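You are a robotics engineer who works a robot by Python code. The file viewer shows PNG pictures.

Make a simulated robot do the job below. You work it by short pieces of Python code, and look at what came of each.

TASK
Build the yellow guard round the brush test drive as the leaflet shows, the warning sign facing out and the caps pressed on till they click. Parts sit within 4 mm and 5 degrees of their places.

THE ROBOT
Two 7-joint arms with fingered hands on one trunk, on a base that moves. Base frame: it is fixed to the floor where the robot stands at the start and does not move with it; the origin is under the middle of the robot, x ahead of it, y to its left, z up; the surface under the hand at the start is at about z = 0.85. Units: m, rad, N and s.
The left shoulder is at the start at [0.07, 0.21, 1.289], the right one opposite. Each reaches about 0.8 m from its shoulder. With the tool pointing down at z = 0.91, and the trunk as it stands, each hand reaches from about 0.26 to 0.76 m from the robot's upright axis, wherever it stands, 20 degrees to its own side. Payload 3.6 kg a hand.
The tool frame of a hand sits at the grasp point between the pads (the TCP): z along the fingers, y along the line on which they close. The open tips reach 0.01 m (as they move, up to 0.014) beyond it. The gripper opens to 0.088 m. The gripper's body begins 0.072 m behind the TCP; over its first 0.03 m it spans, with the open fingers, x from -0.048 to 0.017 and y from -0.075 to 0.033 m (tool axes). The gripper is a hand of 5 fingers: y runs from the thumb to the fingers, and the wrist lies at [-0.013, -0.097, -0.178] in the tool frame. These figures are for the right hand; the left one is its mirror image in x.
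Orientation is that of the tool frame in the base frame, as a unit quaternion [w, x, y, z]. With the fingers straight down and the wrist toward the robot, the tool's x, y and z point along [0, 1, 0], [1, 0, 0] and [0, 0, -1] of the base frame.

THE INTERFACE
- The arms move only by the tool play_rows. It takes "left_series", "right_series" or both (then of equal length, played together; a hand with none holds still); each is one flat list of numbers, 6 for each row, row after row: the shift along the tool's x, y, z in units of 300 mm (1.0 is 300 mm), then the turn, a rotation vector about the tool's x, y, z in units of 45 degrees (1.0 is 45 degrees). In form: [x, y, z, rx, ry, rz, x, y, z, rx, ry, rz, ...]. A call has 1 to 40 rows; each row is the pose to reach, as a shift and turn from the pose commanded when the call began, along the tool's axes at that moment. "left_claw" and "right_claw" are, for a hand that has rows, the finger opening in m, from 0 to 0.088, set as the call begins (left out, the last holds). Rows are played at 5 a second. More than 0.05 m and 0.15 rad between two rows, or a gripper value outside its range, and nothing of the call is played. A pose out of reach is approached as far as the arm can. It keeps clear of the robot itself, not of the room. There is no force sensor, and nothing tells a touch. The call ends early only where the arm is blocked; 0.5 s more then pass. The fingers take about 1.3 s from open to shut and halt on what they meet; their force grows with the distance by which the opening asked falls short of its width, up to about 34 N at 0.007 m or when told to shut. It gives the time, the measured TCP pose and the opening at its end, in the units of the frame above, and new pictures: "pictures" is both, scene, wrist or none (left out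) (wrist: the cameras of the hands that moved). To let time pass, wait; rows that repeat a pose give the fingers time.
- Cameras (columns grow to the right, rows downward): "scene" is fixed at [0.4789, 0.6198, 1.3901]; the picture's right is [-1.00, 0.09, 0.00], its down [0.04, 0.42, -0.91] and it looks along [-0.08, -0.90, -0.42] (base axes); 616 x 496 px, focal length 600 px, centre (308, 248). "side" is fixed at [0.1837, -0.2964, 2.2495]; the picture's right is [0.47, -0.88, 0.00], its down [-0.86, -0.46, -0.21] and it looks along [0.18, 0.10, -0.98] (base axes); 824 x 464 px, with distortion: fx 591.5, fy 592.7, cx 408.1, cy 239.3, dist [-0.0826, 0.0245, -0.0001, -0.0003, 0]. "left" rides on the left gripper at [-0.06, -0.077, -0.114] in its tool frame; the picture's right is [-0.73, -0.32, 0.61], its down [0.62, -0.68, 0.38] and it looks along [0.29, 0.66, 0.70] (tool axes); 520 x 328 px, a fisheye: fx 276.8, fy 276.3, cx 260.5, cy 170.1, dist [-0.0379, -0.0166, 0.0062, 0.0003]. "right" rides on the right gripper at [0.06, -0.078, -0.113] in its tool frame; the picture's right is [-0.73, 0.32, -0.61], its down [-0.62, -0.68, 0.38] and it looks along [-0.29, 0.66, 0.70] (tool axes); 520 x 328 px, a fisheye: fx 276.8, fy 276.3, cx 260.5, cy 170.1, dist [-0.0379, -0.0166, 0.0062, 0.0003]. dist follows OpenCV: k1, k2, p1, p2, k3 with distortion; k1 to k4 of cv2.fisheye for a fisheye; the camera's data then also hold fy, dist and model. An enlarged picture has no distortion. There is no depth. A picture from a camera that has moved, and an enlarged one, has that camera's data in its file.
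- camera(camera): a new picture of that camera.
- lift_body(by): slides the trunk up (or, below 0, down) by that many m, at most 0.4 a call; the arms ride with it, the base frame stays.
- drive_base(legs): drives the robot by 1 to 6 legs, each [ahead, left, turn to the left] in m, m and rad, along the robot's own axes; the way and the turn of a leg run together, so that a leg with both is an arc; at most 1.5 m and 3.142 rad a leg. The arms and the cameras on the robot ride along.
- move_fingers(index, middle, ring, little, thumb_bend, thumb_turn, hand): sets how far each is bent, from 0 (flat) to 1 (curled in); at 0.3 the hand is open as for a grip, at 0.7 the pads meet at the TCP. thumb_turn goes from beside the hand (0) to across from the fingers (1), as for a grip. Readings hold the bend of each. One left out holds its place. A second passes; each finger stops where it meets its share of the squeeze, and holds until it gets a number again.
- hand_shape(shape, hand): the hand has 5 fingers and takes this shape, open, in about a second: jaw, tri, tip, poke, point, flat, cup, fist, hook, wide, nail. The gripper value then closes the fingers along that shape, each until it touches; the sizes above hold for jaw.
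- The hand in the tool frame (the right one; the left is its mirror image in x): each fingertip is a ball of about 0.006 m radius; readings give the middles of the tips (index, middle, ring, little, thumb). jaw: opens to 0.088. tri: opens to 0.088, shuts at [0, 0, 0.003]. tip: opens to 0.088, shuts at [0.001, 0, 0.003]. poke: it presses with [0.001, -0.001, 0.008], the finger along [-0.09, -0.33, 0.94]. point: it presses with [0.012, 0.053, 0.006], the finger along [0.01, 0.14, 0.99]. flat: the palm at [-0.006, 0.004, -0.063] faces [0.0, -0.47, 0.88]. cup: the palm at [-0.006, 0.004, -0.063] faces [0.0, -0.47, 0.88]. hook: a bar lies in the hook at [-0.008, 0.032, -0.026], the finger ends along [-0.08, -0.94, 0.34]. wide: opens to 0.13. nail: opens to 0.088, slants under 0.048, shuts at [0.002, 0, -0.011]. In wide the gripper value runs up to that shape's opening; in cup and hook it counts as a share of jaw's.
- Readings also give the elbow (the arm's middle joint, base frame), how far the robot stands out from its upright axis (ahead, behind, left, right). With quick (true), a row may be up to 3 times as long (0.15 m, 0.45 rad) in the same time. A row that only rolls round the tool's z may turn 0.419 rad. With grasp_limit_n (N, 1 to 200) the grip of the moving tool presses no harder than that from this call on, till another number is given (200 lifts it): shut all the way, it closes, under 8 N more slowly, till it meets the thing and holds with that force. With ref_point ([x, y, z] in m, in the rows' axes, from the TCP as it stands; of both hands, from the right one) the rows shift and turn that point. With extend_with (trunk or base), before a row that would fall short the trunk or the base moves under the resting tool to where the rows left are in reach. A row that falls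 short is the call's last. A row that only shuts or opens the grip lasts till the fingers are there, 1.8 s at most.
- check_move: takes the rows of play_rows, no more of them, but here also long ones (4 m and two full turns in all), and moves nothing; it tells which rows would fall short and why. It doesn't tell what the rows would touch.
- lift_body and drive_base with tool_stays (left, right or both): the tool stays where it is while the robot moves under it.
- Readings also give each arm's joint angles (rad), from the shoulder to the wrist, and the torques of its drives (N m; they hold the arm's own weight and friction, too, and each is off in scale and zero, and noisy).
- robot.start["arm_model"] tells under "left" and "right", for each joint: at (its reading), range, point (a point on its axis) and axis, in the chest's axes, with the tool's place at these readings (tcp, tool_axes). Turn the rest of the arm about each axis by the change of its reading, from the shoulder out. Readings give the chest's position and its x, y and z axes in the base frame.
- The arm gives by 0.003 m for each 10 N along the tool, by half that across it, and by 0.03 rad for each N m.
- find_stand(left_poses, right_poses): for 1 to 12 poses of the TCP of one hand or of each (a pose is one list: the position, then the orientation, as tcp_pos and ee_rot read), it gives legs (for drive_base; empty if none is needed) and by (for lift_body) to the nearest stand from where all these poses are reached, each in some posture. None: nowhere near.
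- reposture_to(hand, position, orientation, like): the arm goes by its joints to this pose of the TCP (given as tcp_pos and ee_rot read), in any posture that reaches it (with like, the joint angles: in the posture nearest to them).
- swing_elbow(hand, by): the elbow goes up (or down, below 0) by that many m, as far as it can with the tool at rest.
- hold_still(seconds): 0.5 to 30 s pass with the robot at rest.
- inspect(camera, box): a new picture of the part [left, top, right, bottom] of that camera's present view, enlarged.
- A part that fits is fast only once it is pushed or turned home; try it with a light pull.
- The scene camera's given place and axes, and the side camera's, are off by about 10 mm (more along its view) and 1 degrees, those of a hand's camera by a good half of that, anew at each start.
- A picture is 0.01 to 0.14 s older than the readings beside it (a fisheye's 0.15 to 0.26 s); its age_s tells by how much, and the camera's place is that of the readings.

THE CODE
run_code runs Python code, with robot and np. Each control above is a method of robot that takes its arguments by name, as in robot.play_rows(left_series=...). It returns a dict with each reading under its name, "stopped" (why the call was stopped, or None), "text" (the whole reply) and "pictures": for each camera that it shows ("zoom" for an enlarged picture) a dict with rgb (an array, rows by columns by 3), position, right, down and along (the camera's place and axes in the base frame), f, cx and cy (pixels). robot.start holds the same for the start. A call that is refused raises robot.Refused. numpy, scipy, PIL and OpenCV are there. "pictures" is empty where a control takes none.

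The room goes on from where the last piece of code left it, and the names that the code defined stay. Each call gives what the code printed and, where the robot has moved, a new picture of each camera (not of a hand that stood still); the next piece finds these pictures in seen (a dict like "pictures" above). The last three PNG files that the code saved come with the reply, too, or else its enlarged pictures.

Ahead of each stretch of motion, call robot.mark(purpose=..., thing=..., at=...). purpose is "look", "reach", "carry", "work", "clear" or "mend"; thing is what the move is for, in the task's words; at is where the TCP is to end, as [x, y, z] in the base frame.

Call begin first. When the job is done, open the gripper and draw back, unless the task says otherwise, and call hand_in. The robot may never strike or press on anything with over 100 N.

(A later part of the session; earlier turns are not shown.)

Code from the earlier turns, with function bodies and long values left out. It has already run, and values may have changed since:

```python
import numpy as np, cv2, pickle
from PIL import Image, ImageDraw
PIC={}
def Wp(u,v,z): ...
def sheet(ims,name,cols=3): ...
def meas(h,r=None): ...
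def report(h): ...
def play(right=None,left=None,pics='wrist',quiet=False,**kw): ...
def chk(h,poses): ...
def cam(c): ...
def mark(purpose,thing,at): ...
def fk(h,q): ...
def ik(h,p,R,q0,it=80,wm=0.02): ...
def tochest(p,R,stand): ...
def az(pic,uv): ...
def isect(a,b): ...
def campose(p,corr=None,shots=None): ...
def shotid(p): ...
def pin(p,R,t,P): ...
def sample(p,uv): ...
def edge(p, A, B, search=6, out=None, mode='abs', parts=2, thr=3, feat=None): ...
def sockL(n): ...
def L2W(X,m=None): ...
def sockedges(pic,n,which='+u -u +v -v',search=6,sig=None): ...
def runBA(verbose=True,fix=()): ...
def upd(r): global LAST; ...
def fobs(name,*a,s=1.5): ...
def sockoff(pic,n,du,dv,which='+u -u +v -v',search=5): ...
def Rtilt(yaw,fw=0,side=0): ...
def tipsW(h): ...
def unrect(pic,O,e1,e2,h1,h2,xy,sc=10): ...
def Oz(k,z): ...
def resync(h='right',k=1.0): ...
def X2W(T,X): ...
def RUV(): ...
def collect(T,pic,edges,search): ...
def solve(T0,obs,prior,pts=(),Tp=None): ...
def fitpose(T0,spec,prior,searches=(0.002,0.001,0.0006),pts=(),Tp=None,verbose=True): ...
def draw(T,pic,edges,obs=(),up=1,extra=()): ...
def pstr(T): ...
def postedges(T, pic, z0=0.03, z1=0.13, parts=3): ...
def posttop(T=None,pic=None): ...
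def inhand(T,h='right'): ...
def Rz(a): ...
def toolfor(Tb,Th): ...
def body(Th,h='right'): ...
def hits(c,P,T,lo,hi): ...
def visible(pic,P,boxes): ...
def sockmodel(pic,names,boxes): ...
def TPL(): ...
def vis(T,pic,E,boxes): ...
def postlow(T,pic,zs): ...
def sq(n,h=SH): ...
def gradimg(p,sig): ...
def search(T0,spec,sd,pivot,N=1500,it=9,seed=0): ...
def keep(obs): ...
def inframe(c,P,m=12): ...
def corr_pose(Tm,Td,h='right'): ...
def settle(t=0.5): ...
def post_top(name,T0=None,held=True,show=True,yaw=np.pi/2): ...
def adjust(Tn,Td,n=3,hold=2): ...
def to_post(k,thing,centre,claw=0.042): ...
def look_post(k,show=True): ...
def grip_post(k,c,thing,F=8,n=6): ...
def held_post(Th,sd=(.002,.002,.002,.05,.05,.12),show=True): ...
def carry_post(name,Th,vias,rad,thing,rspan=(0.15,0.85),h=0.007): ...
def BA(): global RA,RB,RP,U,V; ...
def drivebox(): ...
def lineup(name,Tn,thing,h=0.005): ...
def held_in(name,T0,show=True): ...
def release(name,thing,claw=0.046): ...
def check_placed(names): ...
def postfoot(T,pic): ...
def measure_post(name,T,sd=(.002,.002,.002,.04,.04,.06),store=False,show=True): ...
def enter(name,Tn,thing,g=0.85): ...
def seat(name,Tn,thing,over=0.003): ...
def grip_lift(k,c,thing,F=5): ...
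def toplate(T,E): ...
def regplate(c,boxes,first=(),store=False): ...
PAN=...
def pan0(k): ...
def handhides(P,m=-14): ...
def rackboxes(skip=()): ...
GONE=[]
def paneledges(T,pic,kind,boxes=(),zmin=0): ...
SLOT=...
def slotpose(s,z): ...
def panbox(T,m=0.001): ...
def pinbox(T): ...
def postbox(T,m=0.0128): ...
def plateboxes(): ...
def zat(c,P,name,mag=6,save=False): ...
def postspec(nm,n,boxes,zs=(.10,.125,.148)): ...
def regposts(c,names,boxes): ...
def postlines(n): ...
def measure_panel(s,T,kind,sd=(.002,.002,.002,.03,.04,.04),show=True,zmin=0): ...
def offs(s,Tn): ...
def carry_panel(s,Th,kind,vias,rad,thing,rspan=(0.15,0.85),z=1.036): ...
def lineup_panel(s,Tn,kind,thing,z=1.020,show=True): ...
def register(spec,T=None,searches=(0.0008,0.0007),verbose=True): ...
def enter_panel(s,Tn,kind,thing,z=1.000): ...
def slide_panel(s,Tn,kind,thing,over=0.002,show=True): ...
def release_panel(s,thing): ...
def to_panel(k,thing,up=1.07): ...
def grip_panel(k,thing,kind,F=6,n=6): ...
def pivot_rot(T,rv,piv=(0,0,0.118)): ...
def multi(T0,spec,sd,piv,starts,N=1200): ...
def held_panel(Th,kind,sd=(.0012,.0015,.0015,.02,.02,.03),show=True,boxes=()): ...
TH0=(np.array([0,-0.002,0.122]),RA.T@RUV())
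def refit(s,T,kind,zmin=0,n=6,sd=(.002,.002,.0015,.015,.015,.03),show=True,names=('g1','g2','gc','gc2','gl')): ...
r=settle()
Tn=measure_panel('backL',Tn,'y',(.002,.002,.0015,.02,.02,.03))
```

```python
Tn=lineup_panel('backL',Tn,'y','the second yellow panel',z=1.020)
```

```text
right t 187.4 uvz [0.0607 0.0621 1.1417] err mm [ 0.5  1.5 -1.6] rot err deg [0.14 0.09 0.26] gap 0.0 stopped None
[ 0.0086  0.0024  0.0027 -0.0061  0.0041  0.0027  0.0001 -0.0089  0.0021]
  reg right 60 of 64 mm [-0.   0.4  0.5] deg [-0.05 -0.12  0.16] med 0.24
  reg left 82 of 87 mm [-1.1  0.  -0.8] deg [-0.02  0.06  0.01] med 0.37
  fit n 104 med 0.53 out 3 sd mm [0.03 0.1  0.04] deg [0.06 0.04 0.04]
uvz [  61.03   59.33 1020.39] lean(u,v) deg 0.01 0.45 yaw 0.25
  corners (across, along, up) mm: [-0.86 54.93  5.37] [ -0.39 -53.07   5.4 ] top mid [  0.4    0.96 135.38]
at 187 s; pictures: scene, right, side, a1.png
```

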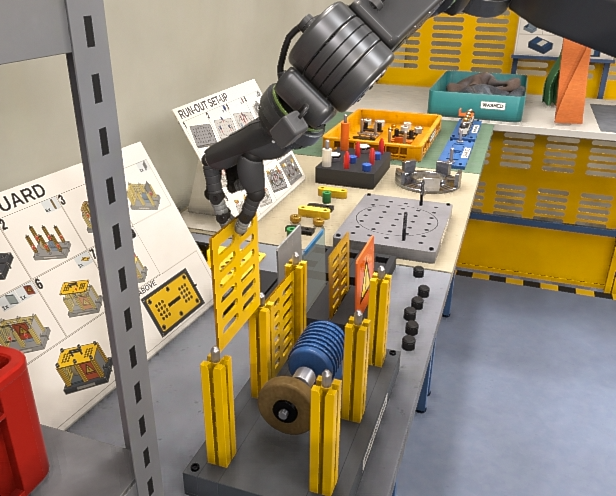

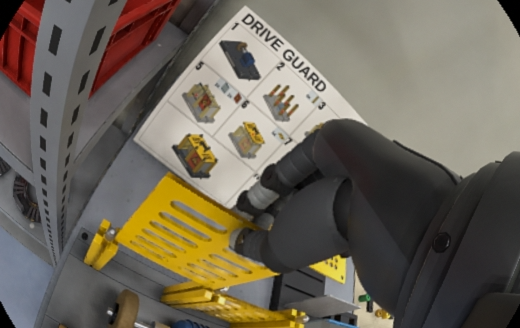

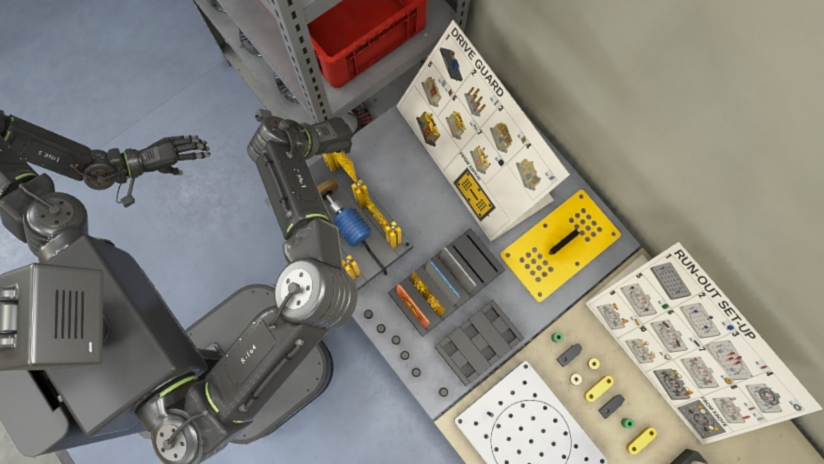

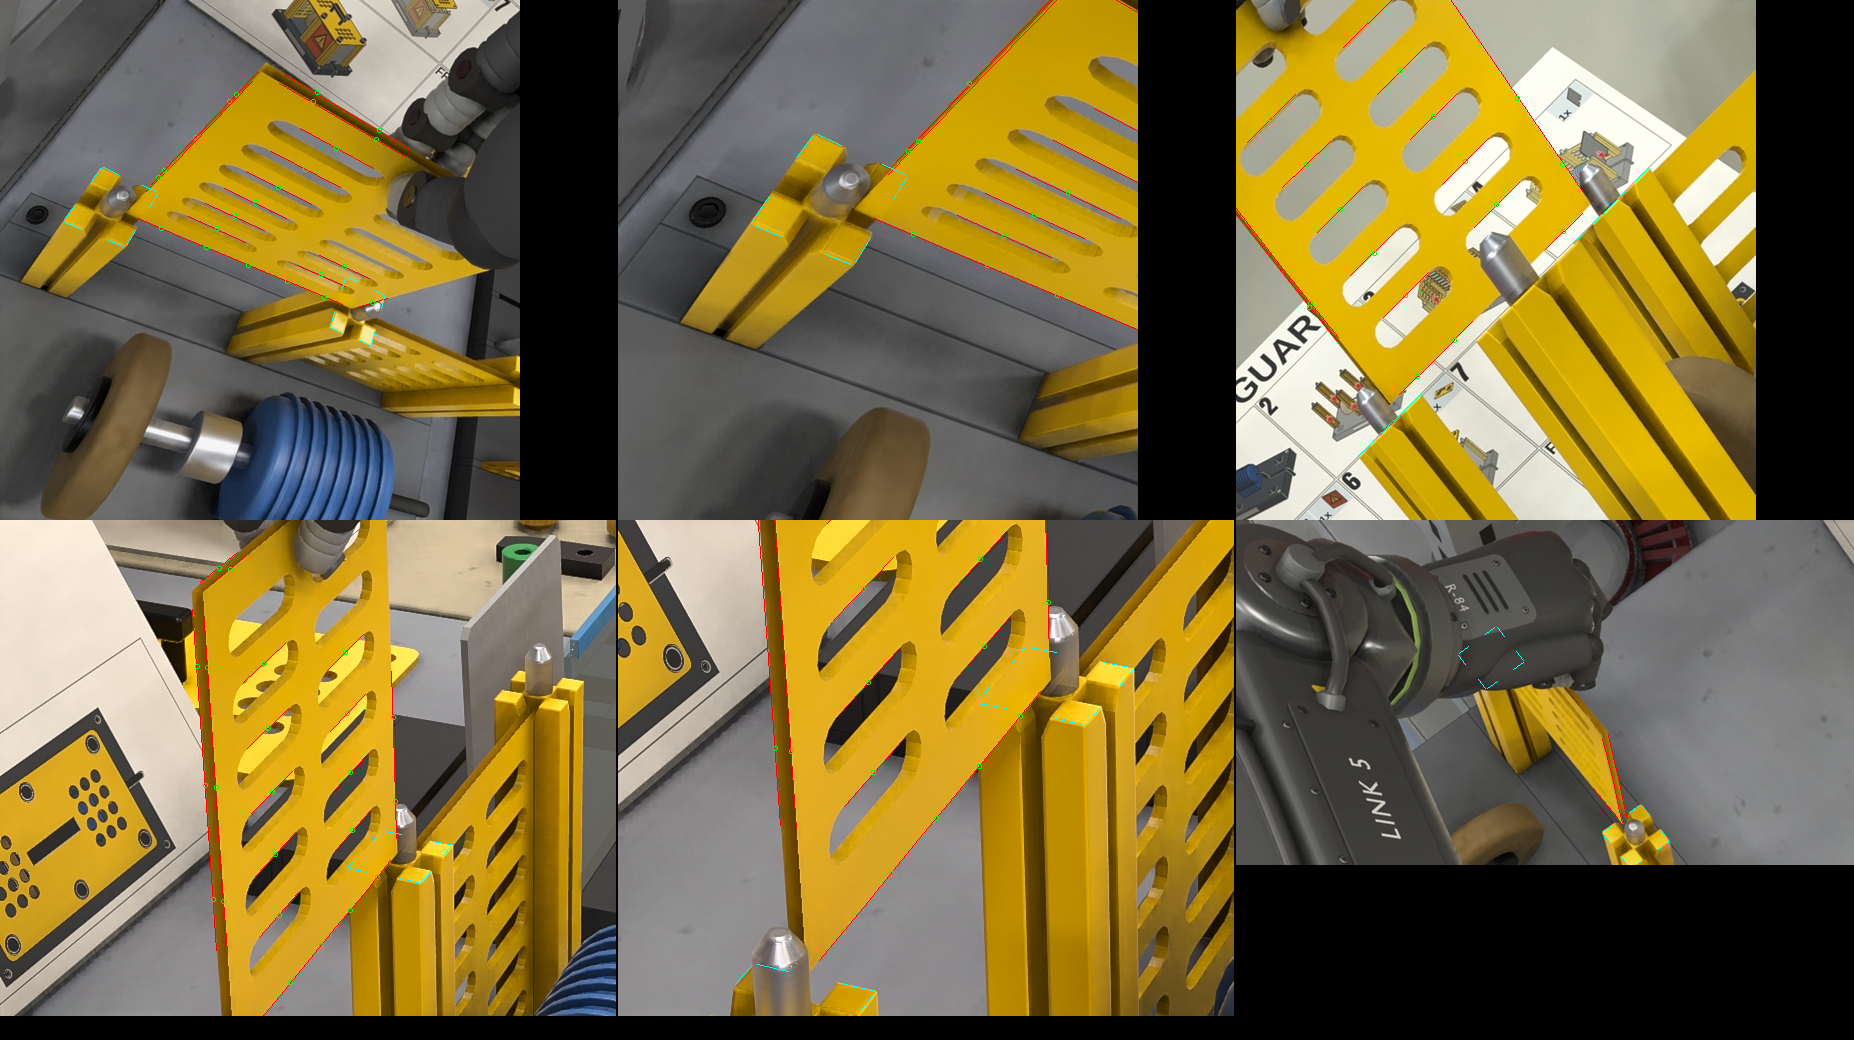

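```python
Tn=enter_panel('backL',Tn,'y','the second yellow panel')
```

```text
right t 189.2 uvz [0.0595 0.0624 1.1228] err mm [ 0.3  2.2 -0.1] rot err deg [ 0.27  0.16 -0.15] gap 0.0 stopped None
[ 0.0086  0.0024  0.0027 -0.0061  0.0041  0.0027  0.0001 -0.0089  0.0021] [12.07, 2.25, 7.86, -3.25, -0.44, -0.08, 0.06]
  reg right 60 of 64 mm [0.4 1.  1.4] deg [ 0.02 -0.29  0.07] med 0.25
  reg left 81 of 86 mm [-0.8  0.2 -0.6] deg [ 0.02  0.02 -0.01] med 0.39
  fit n 80 med 0.59 out 2 sd mm [0.04 0.15 0.06] deg [0.09 0.04 0.07]
uvz [ 60.7   59.86 999.93] lean(u,v) deg -0.39 0.13 yaw -0.10
  corners (across, along, up) mm: [ -0.   54.6 -14.7] [ -0.18 -53.4  -15.43] top mid [  0.21  -0.29 114.93]
at 189 s; pictures: scene, right, side, a1.png
```

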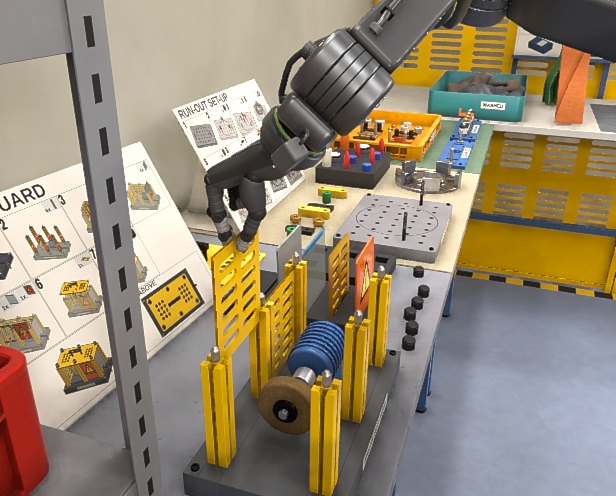

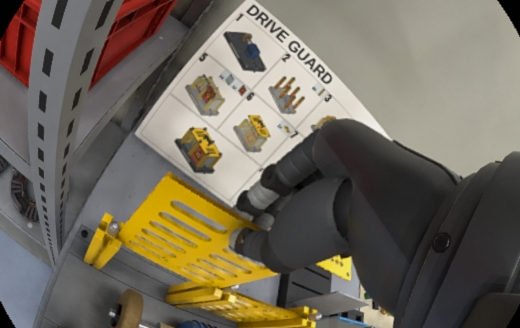

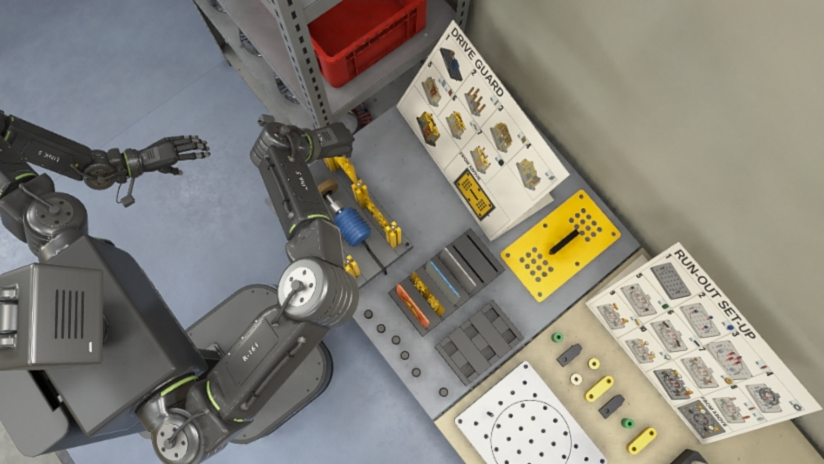

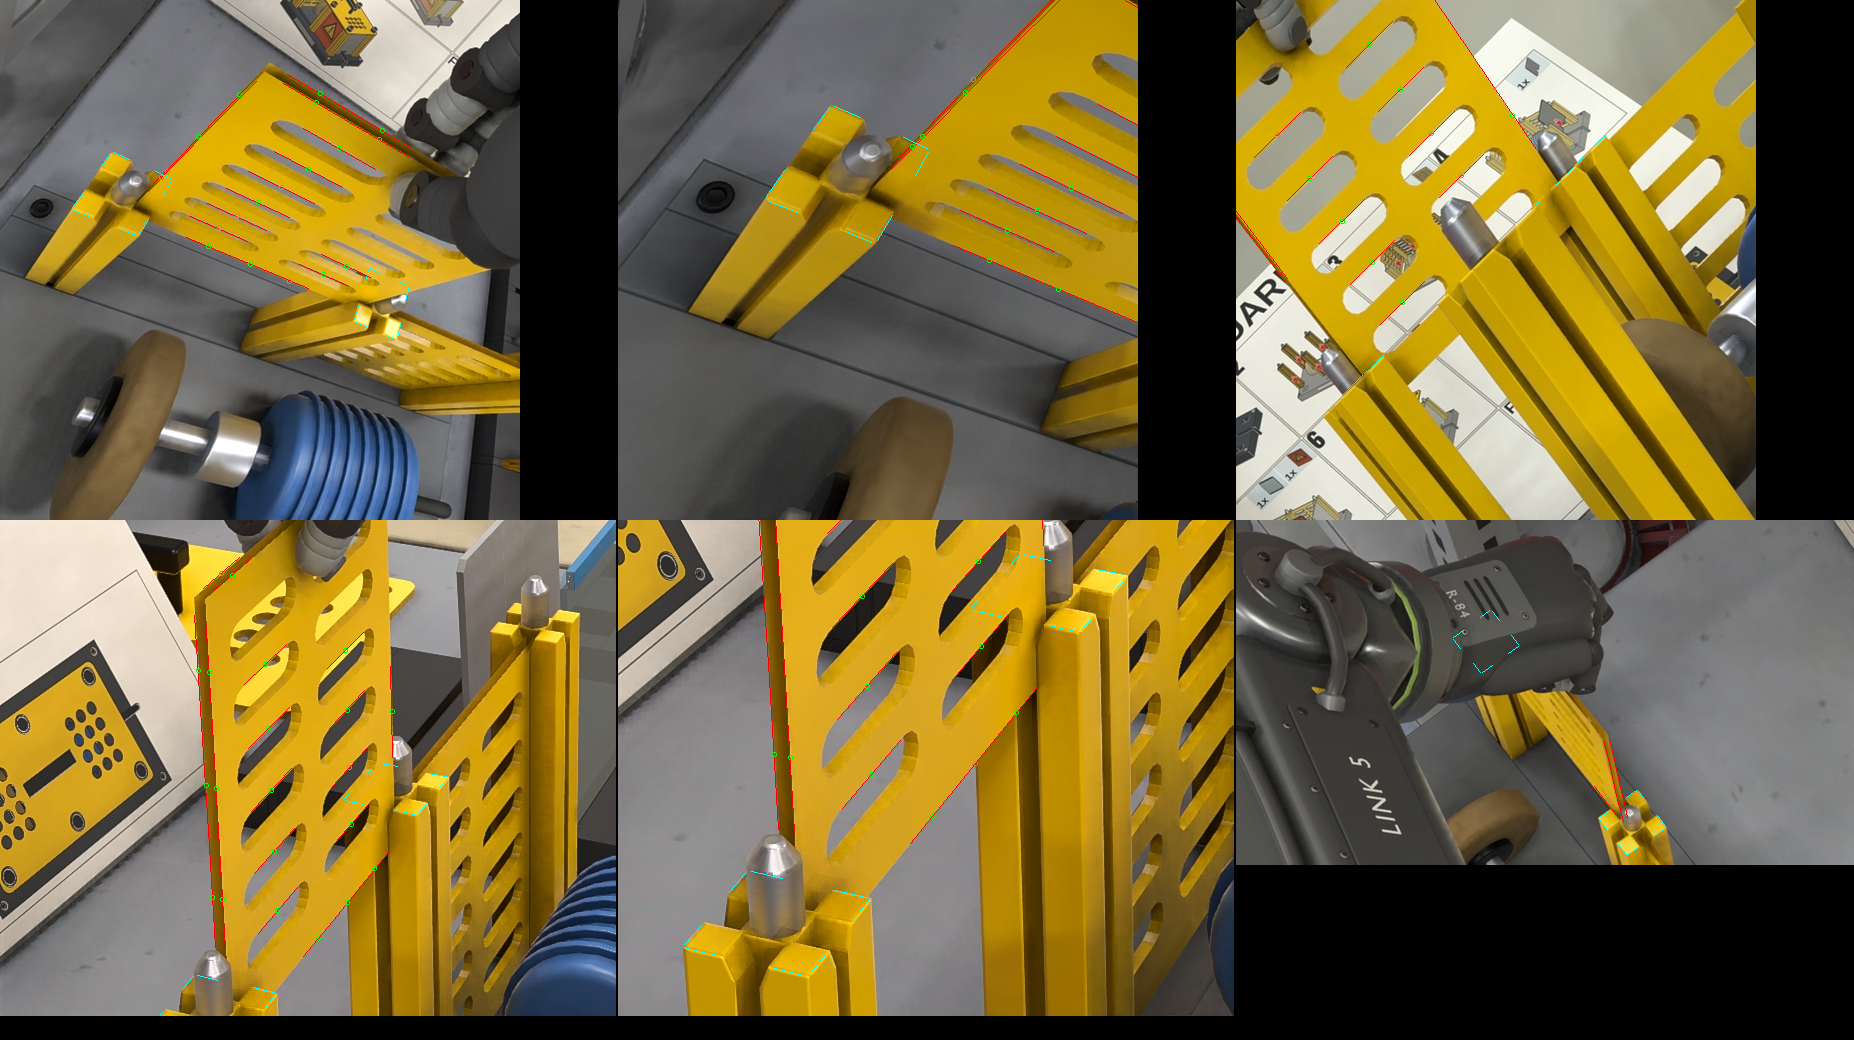

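```python
Tn=slide_panel('backL',Tn,'y','the second yellow panel')
```

```text
right t 191.9 uvz [0.0591 0.0607 1.0053] err mm [-0.3  0.5  1. ] rot err deg [ 0.27  0.16 -0.15] gap 0.0 stopped None
11 [ 0.0086  0.0024  0.0027 -0.0061  0.0041  0.0027 -0.0001 -0.0076  0.0016] [11.73, 0.2, 7.86, -1.24, -0.3, 0.05, 0.02]
  fit n 22 med 0.33 out 0 sd mm [0.24 2.   0.61] deg [0.82 0.11 0.41]
uvz [ 60.16  59.54 882.54] lean(u,v) deg -0.38 -0.16 yaw -0.02
at 192 s; pictures: scene, right, side, a1.png
```

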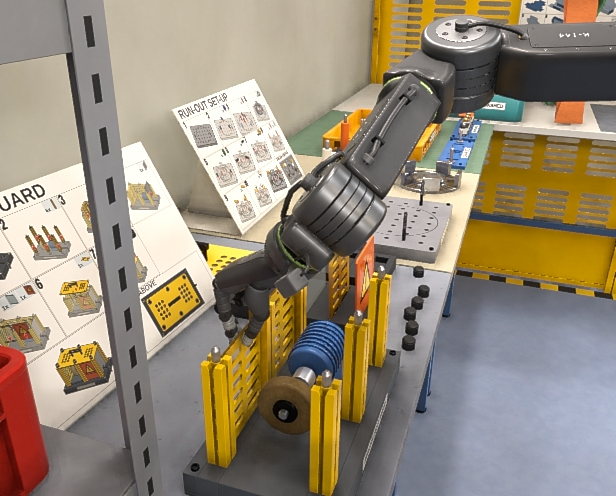

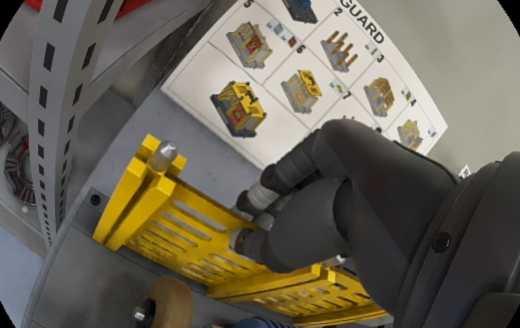

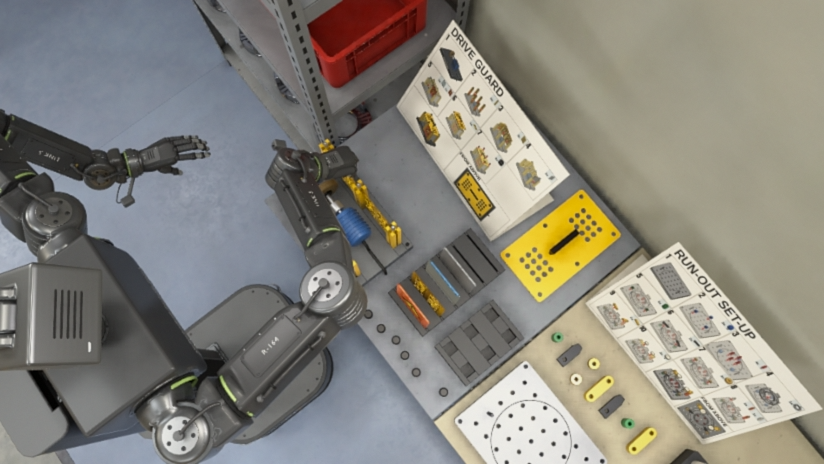

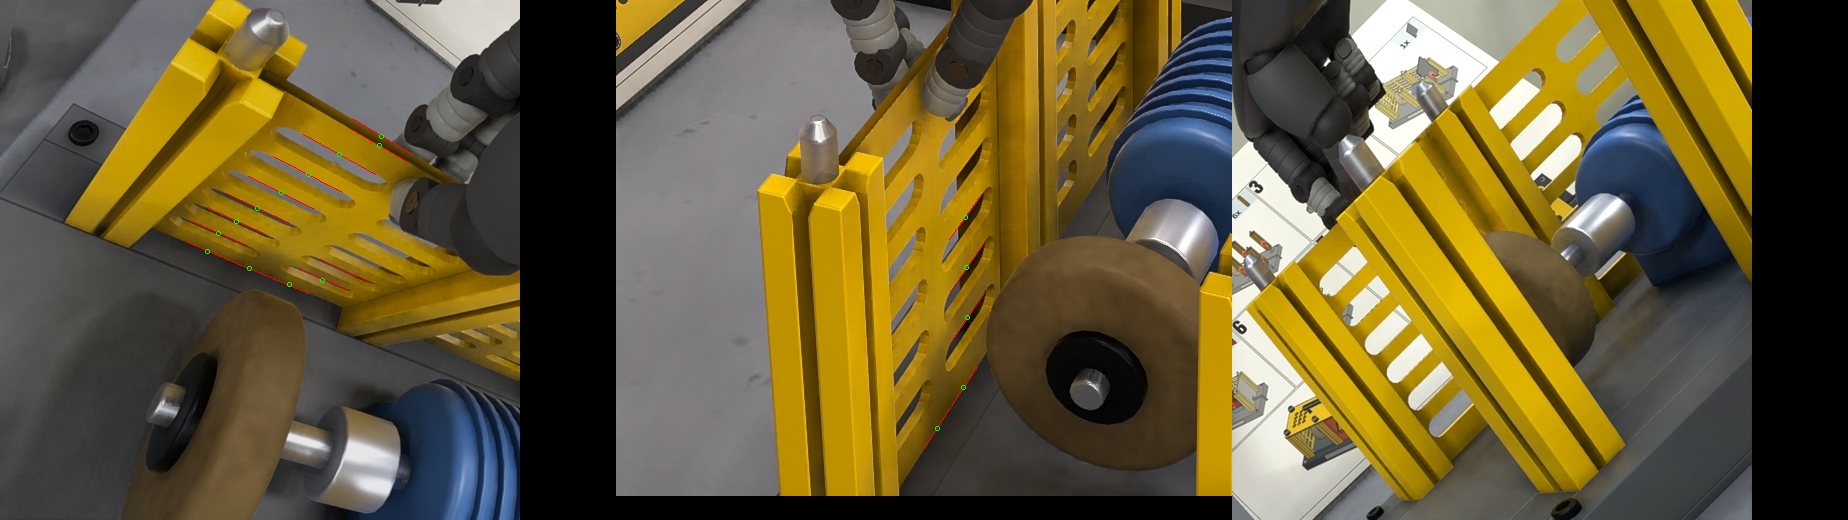

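```python
release_panel('backL','the second yellow panel')
ok=to_panel('y1','the third yellow panel'); print(ok)
zat('right',Wp(-0.2695,PAN['y1'][0],0.975),'g1',3); zat('scene',Wp(-0.2695,PAN['y1'][0],0.975),'gc',6)
sheet([Image.fromarray(PIC[n]['rgb']) for n in('g1','gc')],'a1')
```

```text
gap 0.0199
right t 197.4 uvz [-0.2717  0.0372  0.9768] err mm [-2.2  0.7  0.8] rot err deg [ 0.03 -0.25 -0.08] gap 0.0246 stopped None
True
at 197 s; pictures: scene, right, side, a1.png
```

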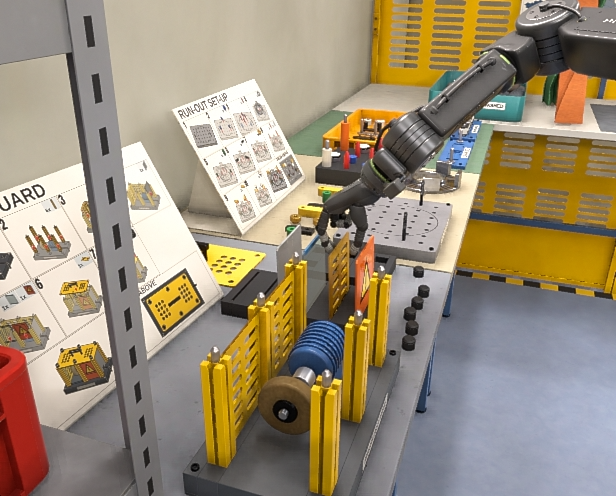

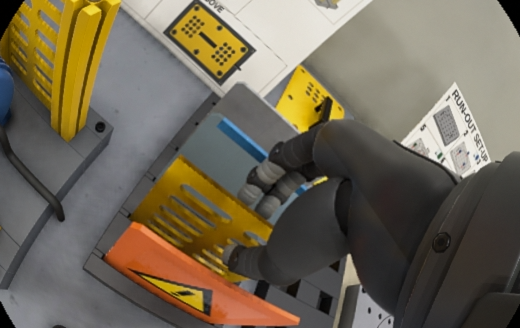

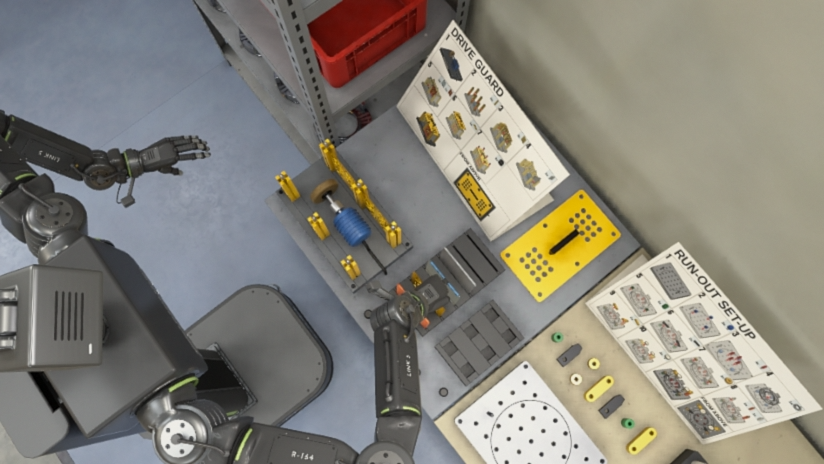

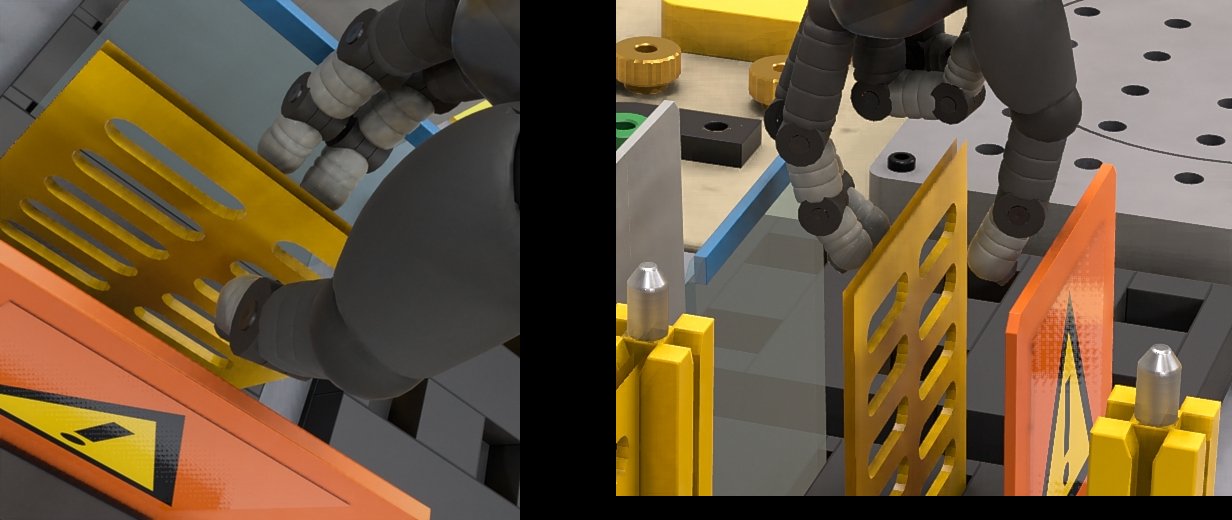

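```python
T=grip_panel('y1','the third yellow panel','y')
```

```text
right t 199.7 uvz [-0.2718  0.0372  0.9769] err mm [-2.3  0.7  0.9] rot err deg [ 0.03 -0.25 -0.08] gap 0.0001 stopped None
[ 0.0068  0.0052  0.0033 -0.0071  0.0037  0.0044 -0.0005 -0.0068  0.0027]
right t 201.4 uvz [-0.2693  0.0384  1.0257] err mm [ 0.2  1.9 -0.3] rot err deg [ 0.03 -0.25 -0.08] gap 0.0001 stopped None
[ 0.0062  0.006   0.0034 -0.0078  0.0046  0.0033 -0.0005 -0.0068  0.0027]
  fit n 33 med 0.43 out 3 sd mm [0.21 0.16 0.59] deg [0.13 0.11 0.09]
uvz [-275.06   25.63  908.15] lean(u,v) deg 3.20 4.84 yaw -1.36
tips in panel frame [  8.9   5.7 115.8   7.8  -8.4 115.   -3.7  -1.3 115.1]
at 201 s; pictures: scene, right, side, a1.png
```

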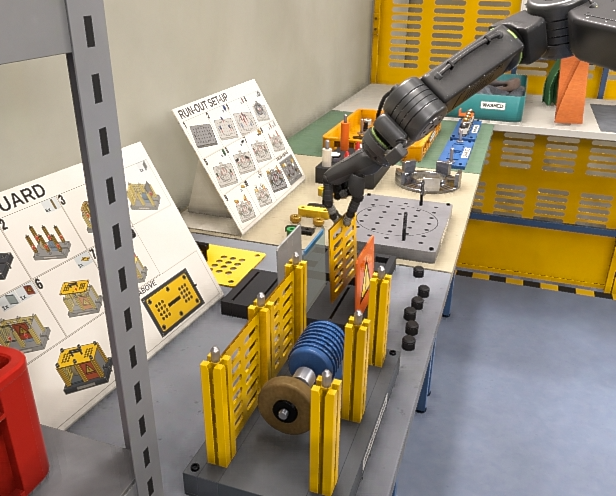

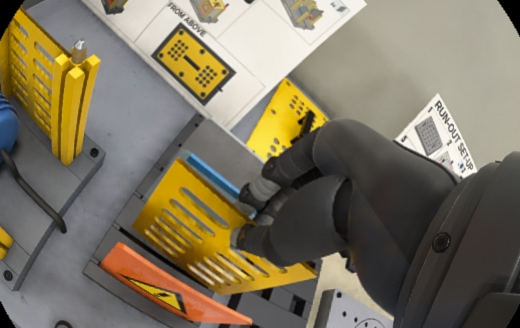

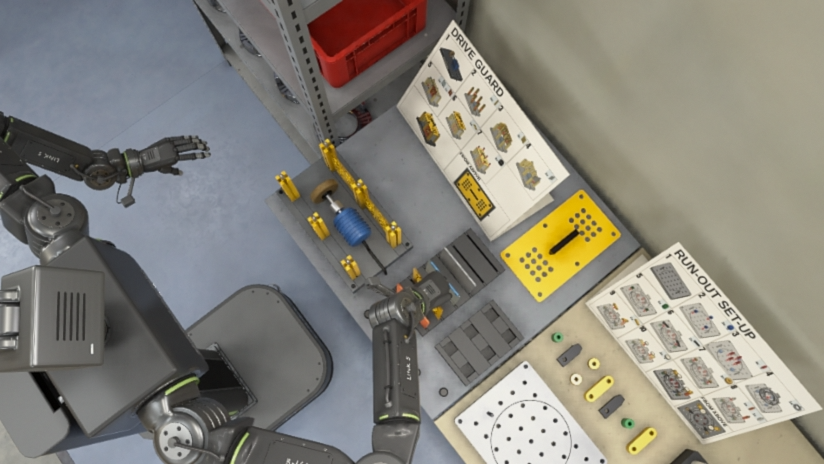

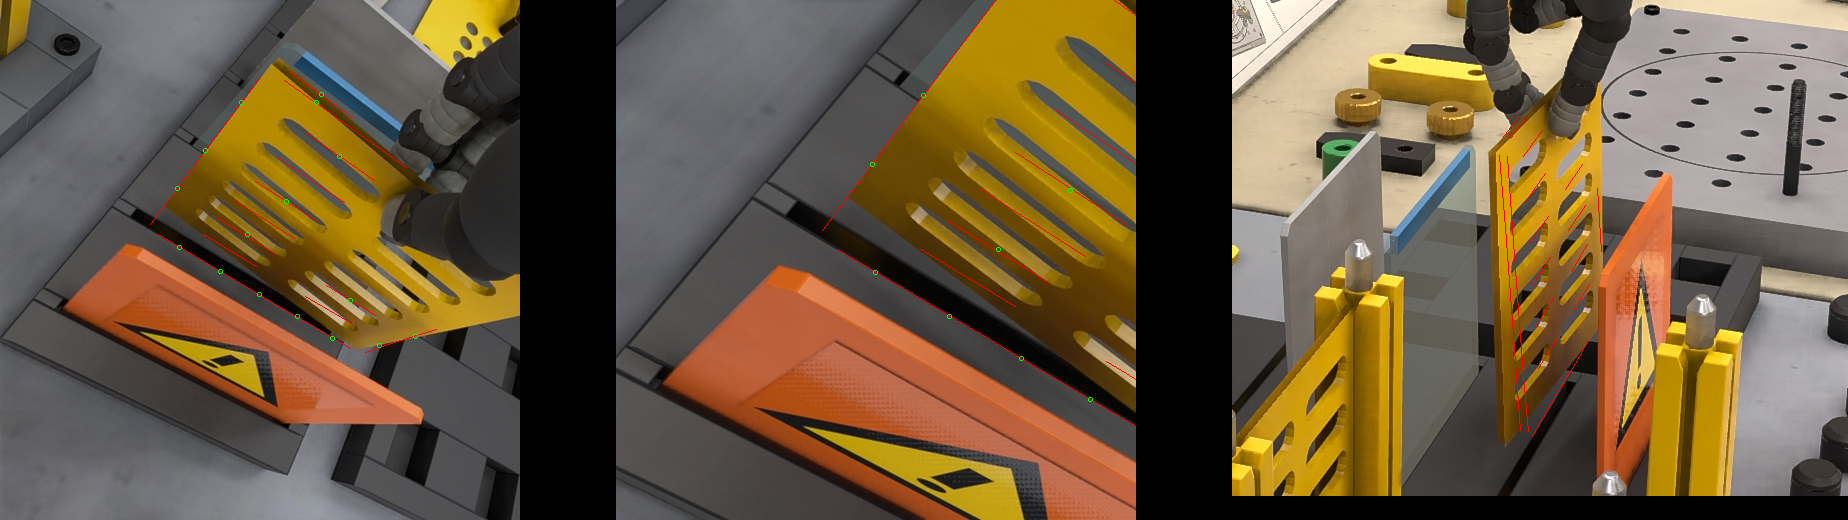

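```python
src='''
def multi2(T0,spec,sd,piv,starts,N=1200,verbose=False):
    best=None
    for i,rv in enumerate(starts):
        Ts=search(pivot_rot(T0,rv,piv),spec,sd,piv,N=N,seed=i)
        for sr in(0.001,0.0007):
            obs=[o for n,ed in spec for o in collect(Ts,n,ed(Ts,n),sr)]; Ts,r,_=solve(Ts,obs,[.002,.002,.002,.03,.03,.05])
        sc=np.sum(1/(1+(r/2)**2))
        if verbose: print('   ',i,round(sc,1),len(r),pstr(Ts))
        if best is None or sc>best[0]: best=(sc,Ts)
    return best[1]
def held_panel(Th,kind,sd=(.0012,.0015,.0015,.02,.02,.04),show=True,boxes=(),verbose=False):
    T0=body(Th)
    zat('right',X2W(T0,[0,0.01,0.075]),'g1',2.6); zat('right',X2W(T0,[0,0.03,0.01]),'g2',5); zat('scene',X2W(T0,[0,0,0.065]),'gc',4)
    spec=[(n,lambda T,n:paneledges(T,n,kind,boxes)) for n in('g1','g2','gc')]
    Ts=multi2(T0,spec,sd,[0,0,0.120],[[0,a,b] for a in(-0.02,0.02,0.06) for b in(-0.07,0,0.07)],verbose=verbose)
    T,obs=fitpose(Ts,spec,[.003,.003,.003,.03,.03,.05],(0.001,0.0007))
    print(pstr(T)); print('tips in panel frame',np.round((tipsW('right')-T[0])@T[1]*1e3,1)[[0,1,4]].ravel())
    if show: sheet([draw(T,n,ed(T,n),obs) for n,ed in spec],'a1')
    return T
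'''
open('/workdir/pan3.py','w').write(src); exec(src)
print(TH0)
T=held_panel(TH0,'y',boxes=rackboxes(GONE)+plateboxes(),verbose=True)
```

```text
(array([ 0.   , -0.002,  0.122]), array([[ 0.,  1.,  0.],
       [ 1.,  0.,  0.],
       [ 0.,  0., -1.]]))
    0 43.4 56 uvz [-275.     30.52  903.76] lean(u,v) deg 3.16 2.41 yaw -6.30
    1 27.9 37 uvz [-275.02   38.2   906.18] lean(u,v) deg 3.17 -1.35 yaw -3.71
    2 27.8 42 uvz [-275.02   37.15  907.48] lean(u,v) deg 3.20 -1.02 yaw -2.77
    3 41.4 52 uvz [-275.01   30.85  903.59] lean(u,v) deg 3.13 2.30 yaw -6.18
    4 41.4 52 uvz [-275.01   30.84  903.59] lean(u,v) deg 3.13 2.30 yaw -6.18
    5 39.3 47 uvz [-275.33   26.37  905.31] lean(u,v) deg 3.30 5.35 yaw -1.54
    6 43.2 55 uvz [-275.02   30.43  903.89] lean(u,v) deg 3.18 2.38 yaw -6.42
    7 39.3 47 uvz [-275.33   26.37  905.32] lean(u,v) deg 3.30 5.35 yaw -1.54
    8 39.2 47 uvz [-275.33   26.37  905.31] lean(u,v) deg 3.30 5.35 yaw -1.54
  fit n 54 med 0.69 out 4 sd mm [0.11 0.1  0.18] deg [0.08 0.06 0.12]
uvz [-275.03   30.37  904.  ] lean(u,v) deg 3.21 2.37 yaw -6.50
tips in panel frame [  8.5   6.2 119.2   8.7  -7.8 118.5  -3.5  -1.9 119.1]
at 201 s; pictures: a1.png
```

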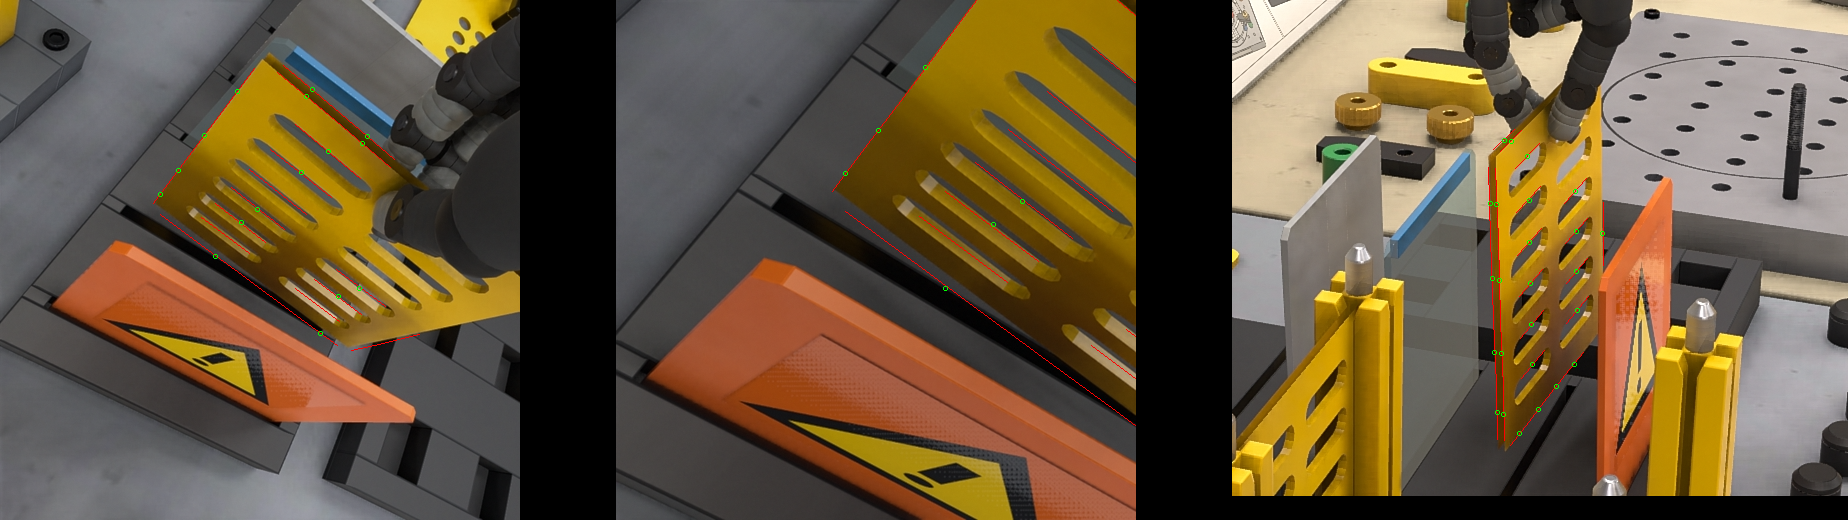

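```python
T=pivot_rot(T,[0,-0.012,0],[0,0,0.12]); print(pstr(T))
Th=inhand(T)
Tn=carry_panel('endL',Th,'y',[(-0.268,0.034,1.058)],[0.05],'the third yellow panel',rspan=(0.22,0.88))
```

```text
uvz [-275.2    31.8   903.96] lean(u,v) deg 3.28 1.68 yaw -6.45
right t 207.8 uvz [0.1228 0.0021 1.158 ] err mm [-0.3  1.5 -0. ] rot err deg [ 0.11 -0.07 -0.33] gap 0.0001 stopped None
26 [ 0.0062  0.006   0.0034 -0.0084  0.0029  0.0035 -0.0005 -0.0068  0.0027]
  reg right 45 of 47 mm [ 0.2 -0.  -1.1] deg [-0.04 -0.05  0.05] med 0.32
  reg left 79 of 85 mm [-0.4  1.2 -0.7] deg [-0.04 -0.08 -0.17] med 0.38
  fit n 105 med 0.6 out 2 sd mm [0.03 0.05 0.03] deg [0.04 0.04 0.05]
uvz [ 123.04   -0.48 1035.95] lean(u,v) deg -0.25 0.74 yaw 86.96
  corners (across, along, up) mm: [ 6.   54.2  21.66] [  0.27 -53.64  20.25] top mid [  2.57  -1.39 150.94]
at 208 s; pictures: scene, right, side, a1.png
```

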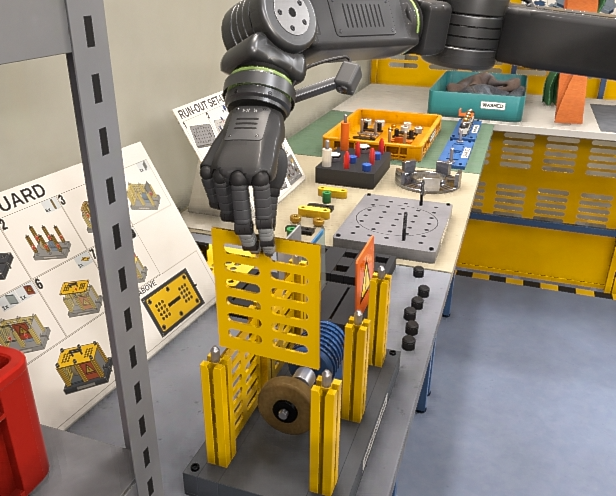

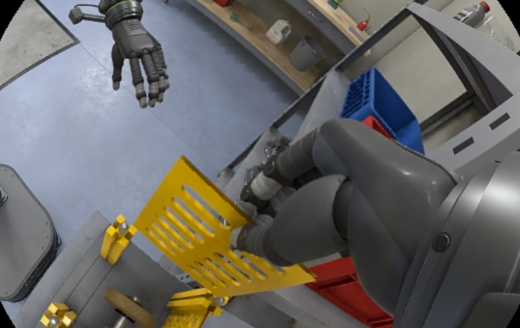

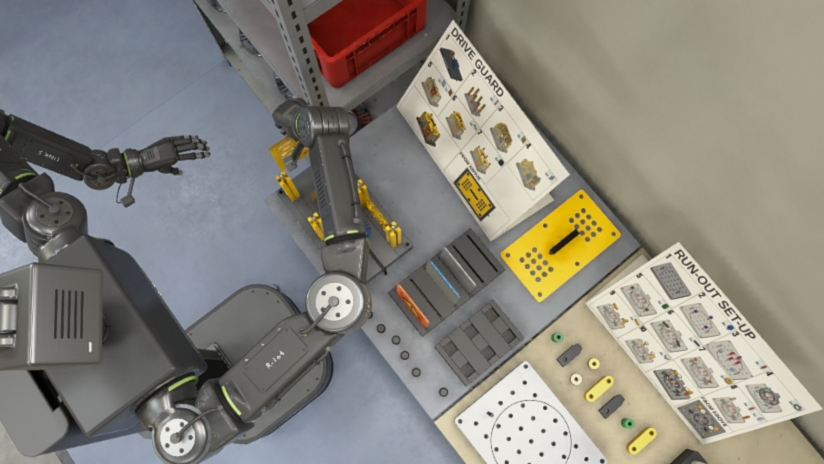

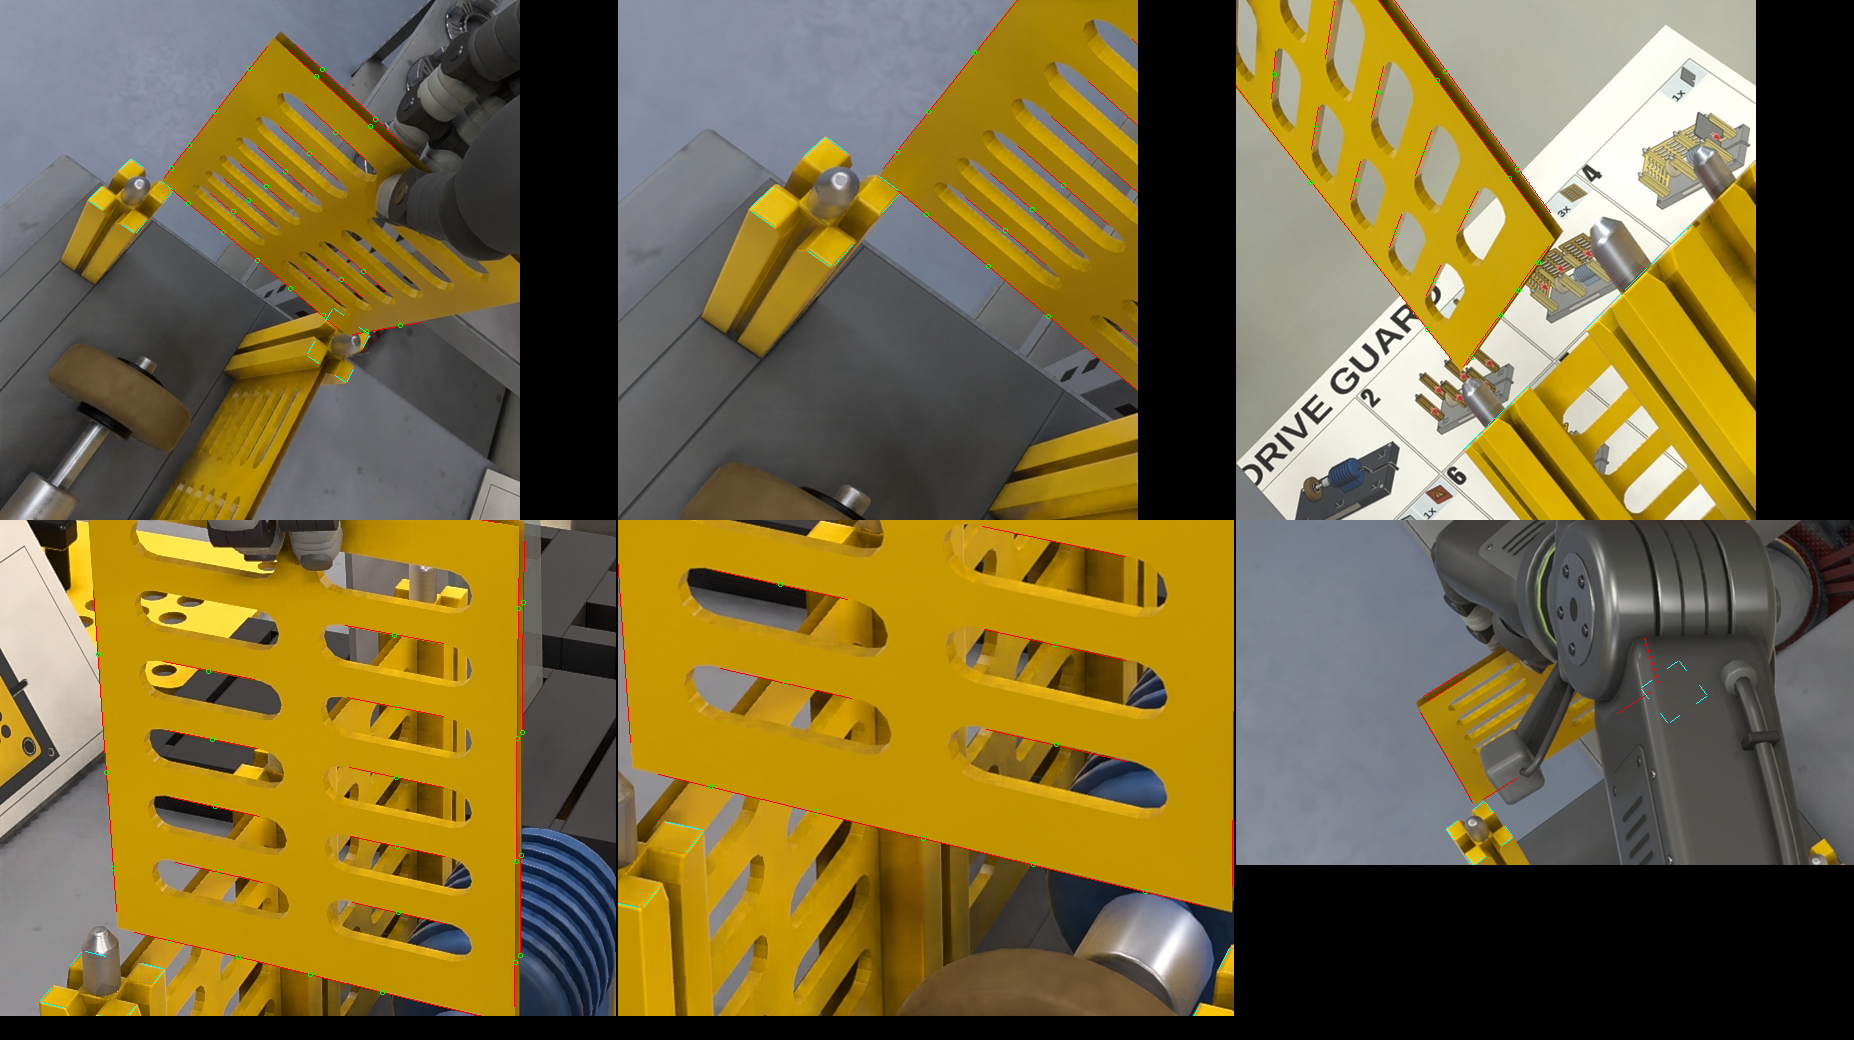

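```python
Tn=lineup_panel('endL',Tn,'y','the third yellow panel',z=1.020)
```

```text
right t 209.5 uvz [ 0.1197 -0.0004  1.1419] err mm [-0.7  0.4 -0.2] rot err deg [-0.   -0.12 -0.12] gap 0.0001 stopped None
[ 0.0062  0.006   0.0034 -0.0079  0.0043  0.0028 -0.0011 -0.0064  0.0036]
  reg right 42 of 44 mm [-0.7  0.7  1. ] deg [ 0.04 -0.2   0.06] med 0.16
  reg left 79 of 85 mm [-0.6  1.3 -0.6] deg [-0.04 -0.08 -0.18] med 0.37
  fit n 87 med 0.49 out 4 sd mm [0.03 0.07 0.03] deg [0.05 0.05 0.05]
uvz [ 119.68   -0.13 1020.92] lean(u,v) deg -0.18 0.18 yaw 90.55
  corners (across, along, up) mm: [-0.75 53.93  6.08] [  0.3  -54.07   5.75] top mid [ -0.63  -0.47 135.92]
at 210 s; pictures: scene, right, side, a1.png
```

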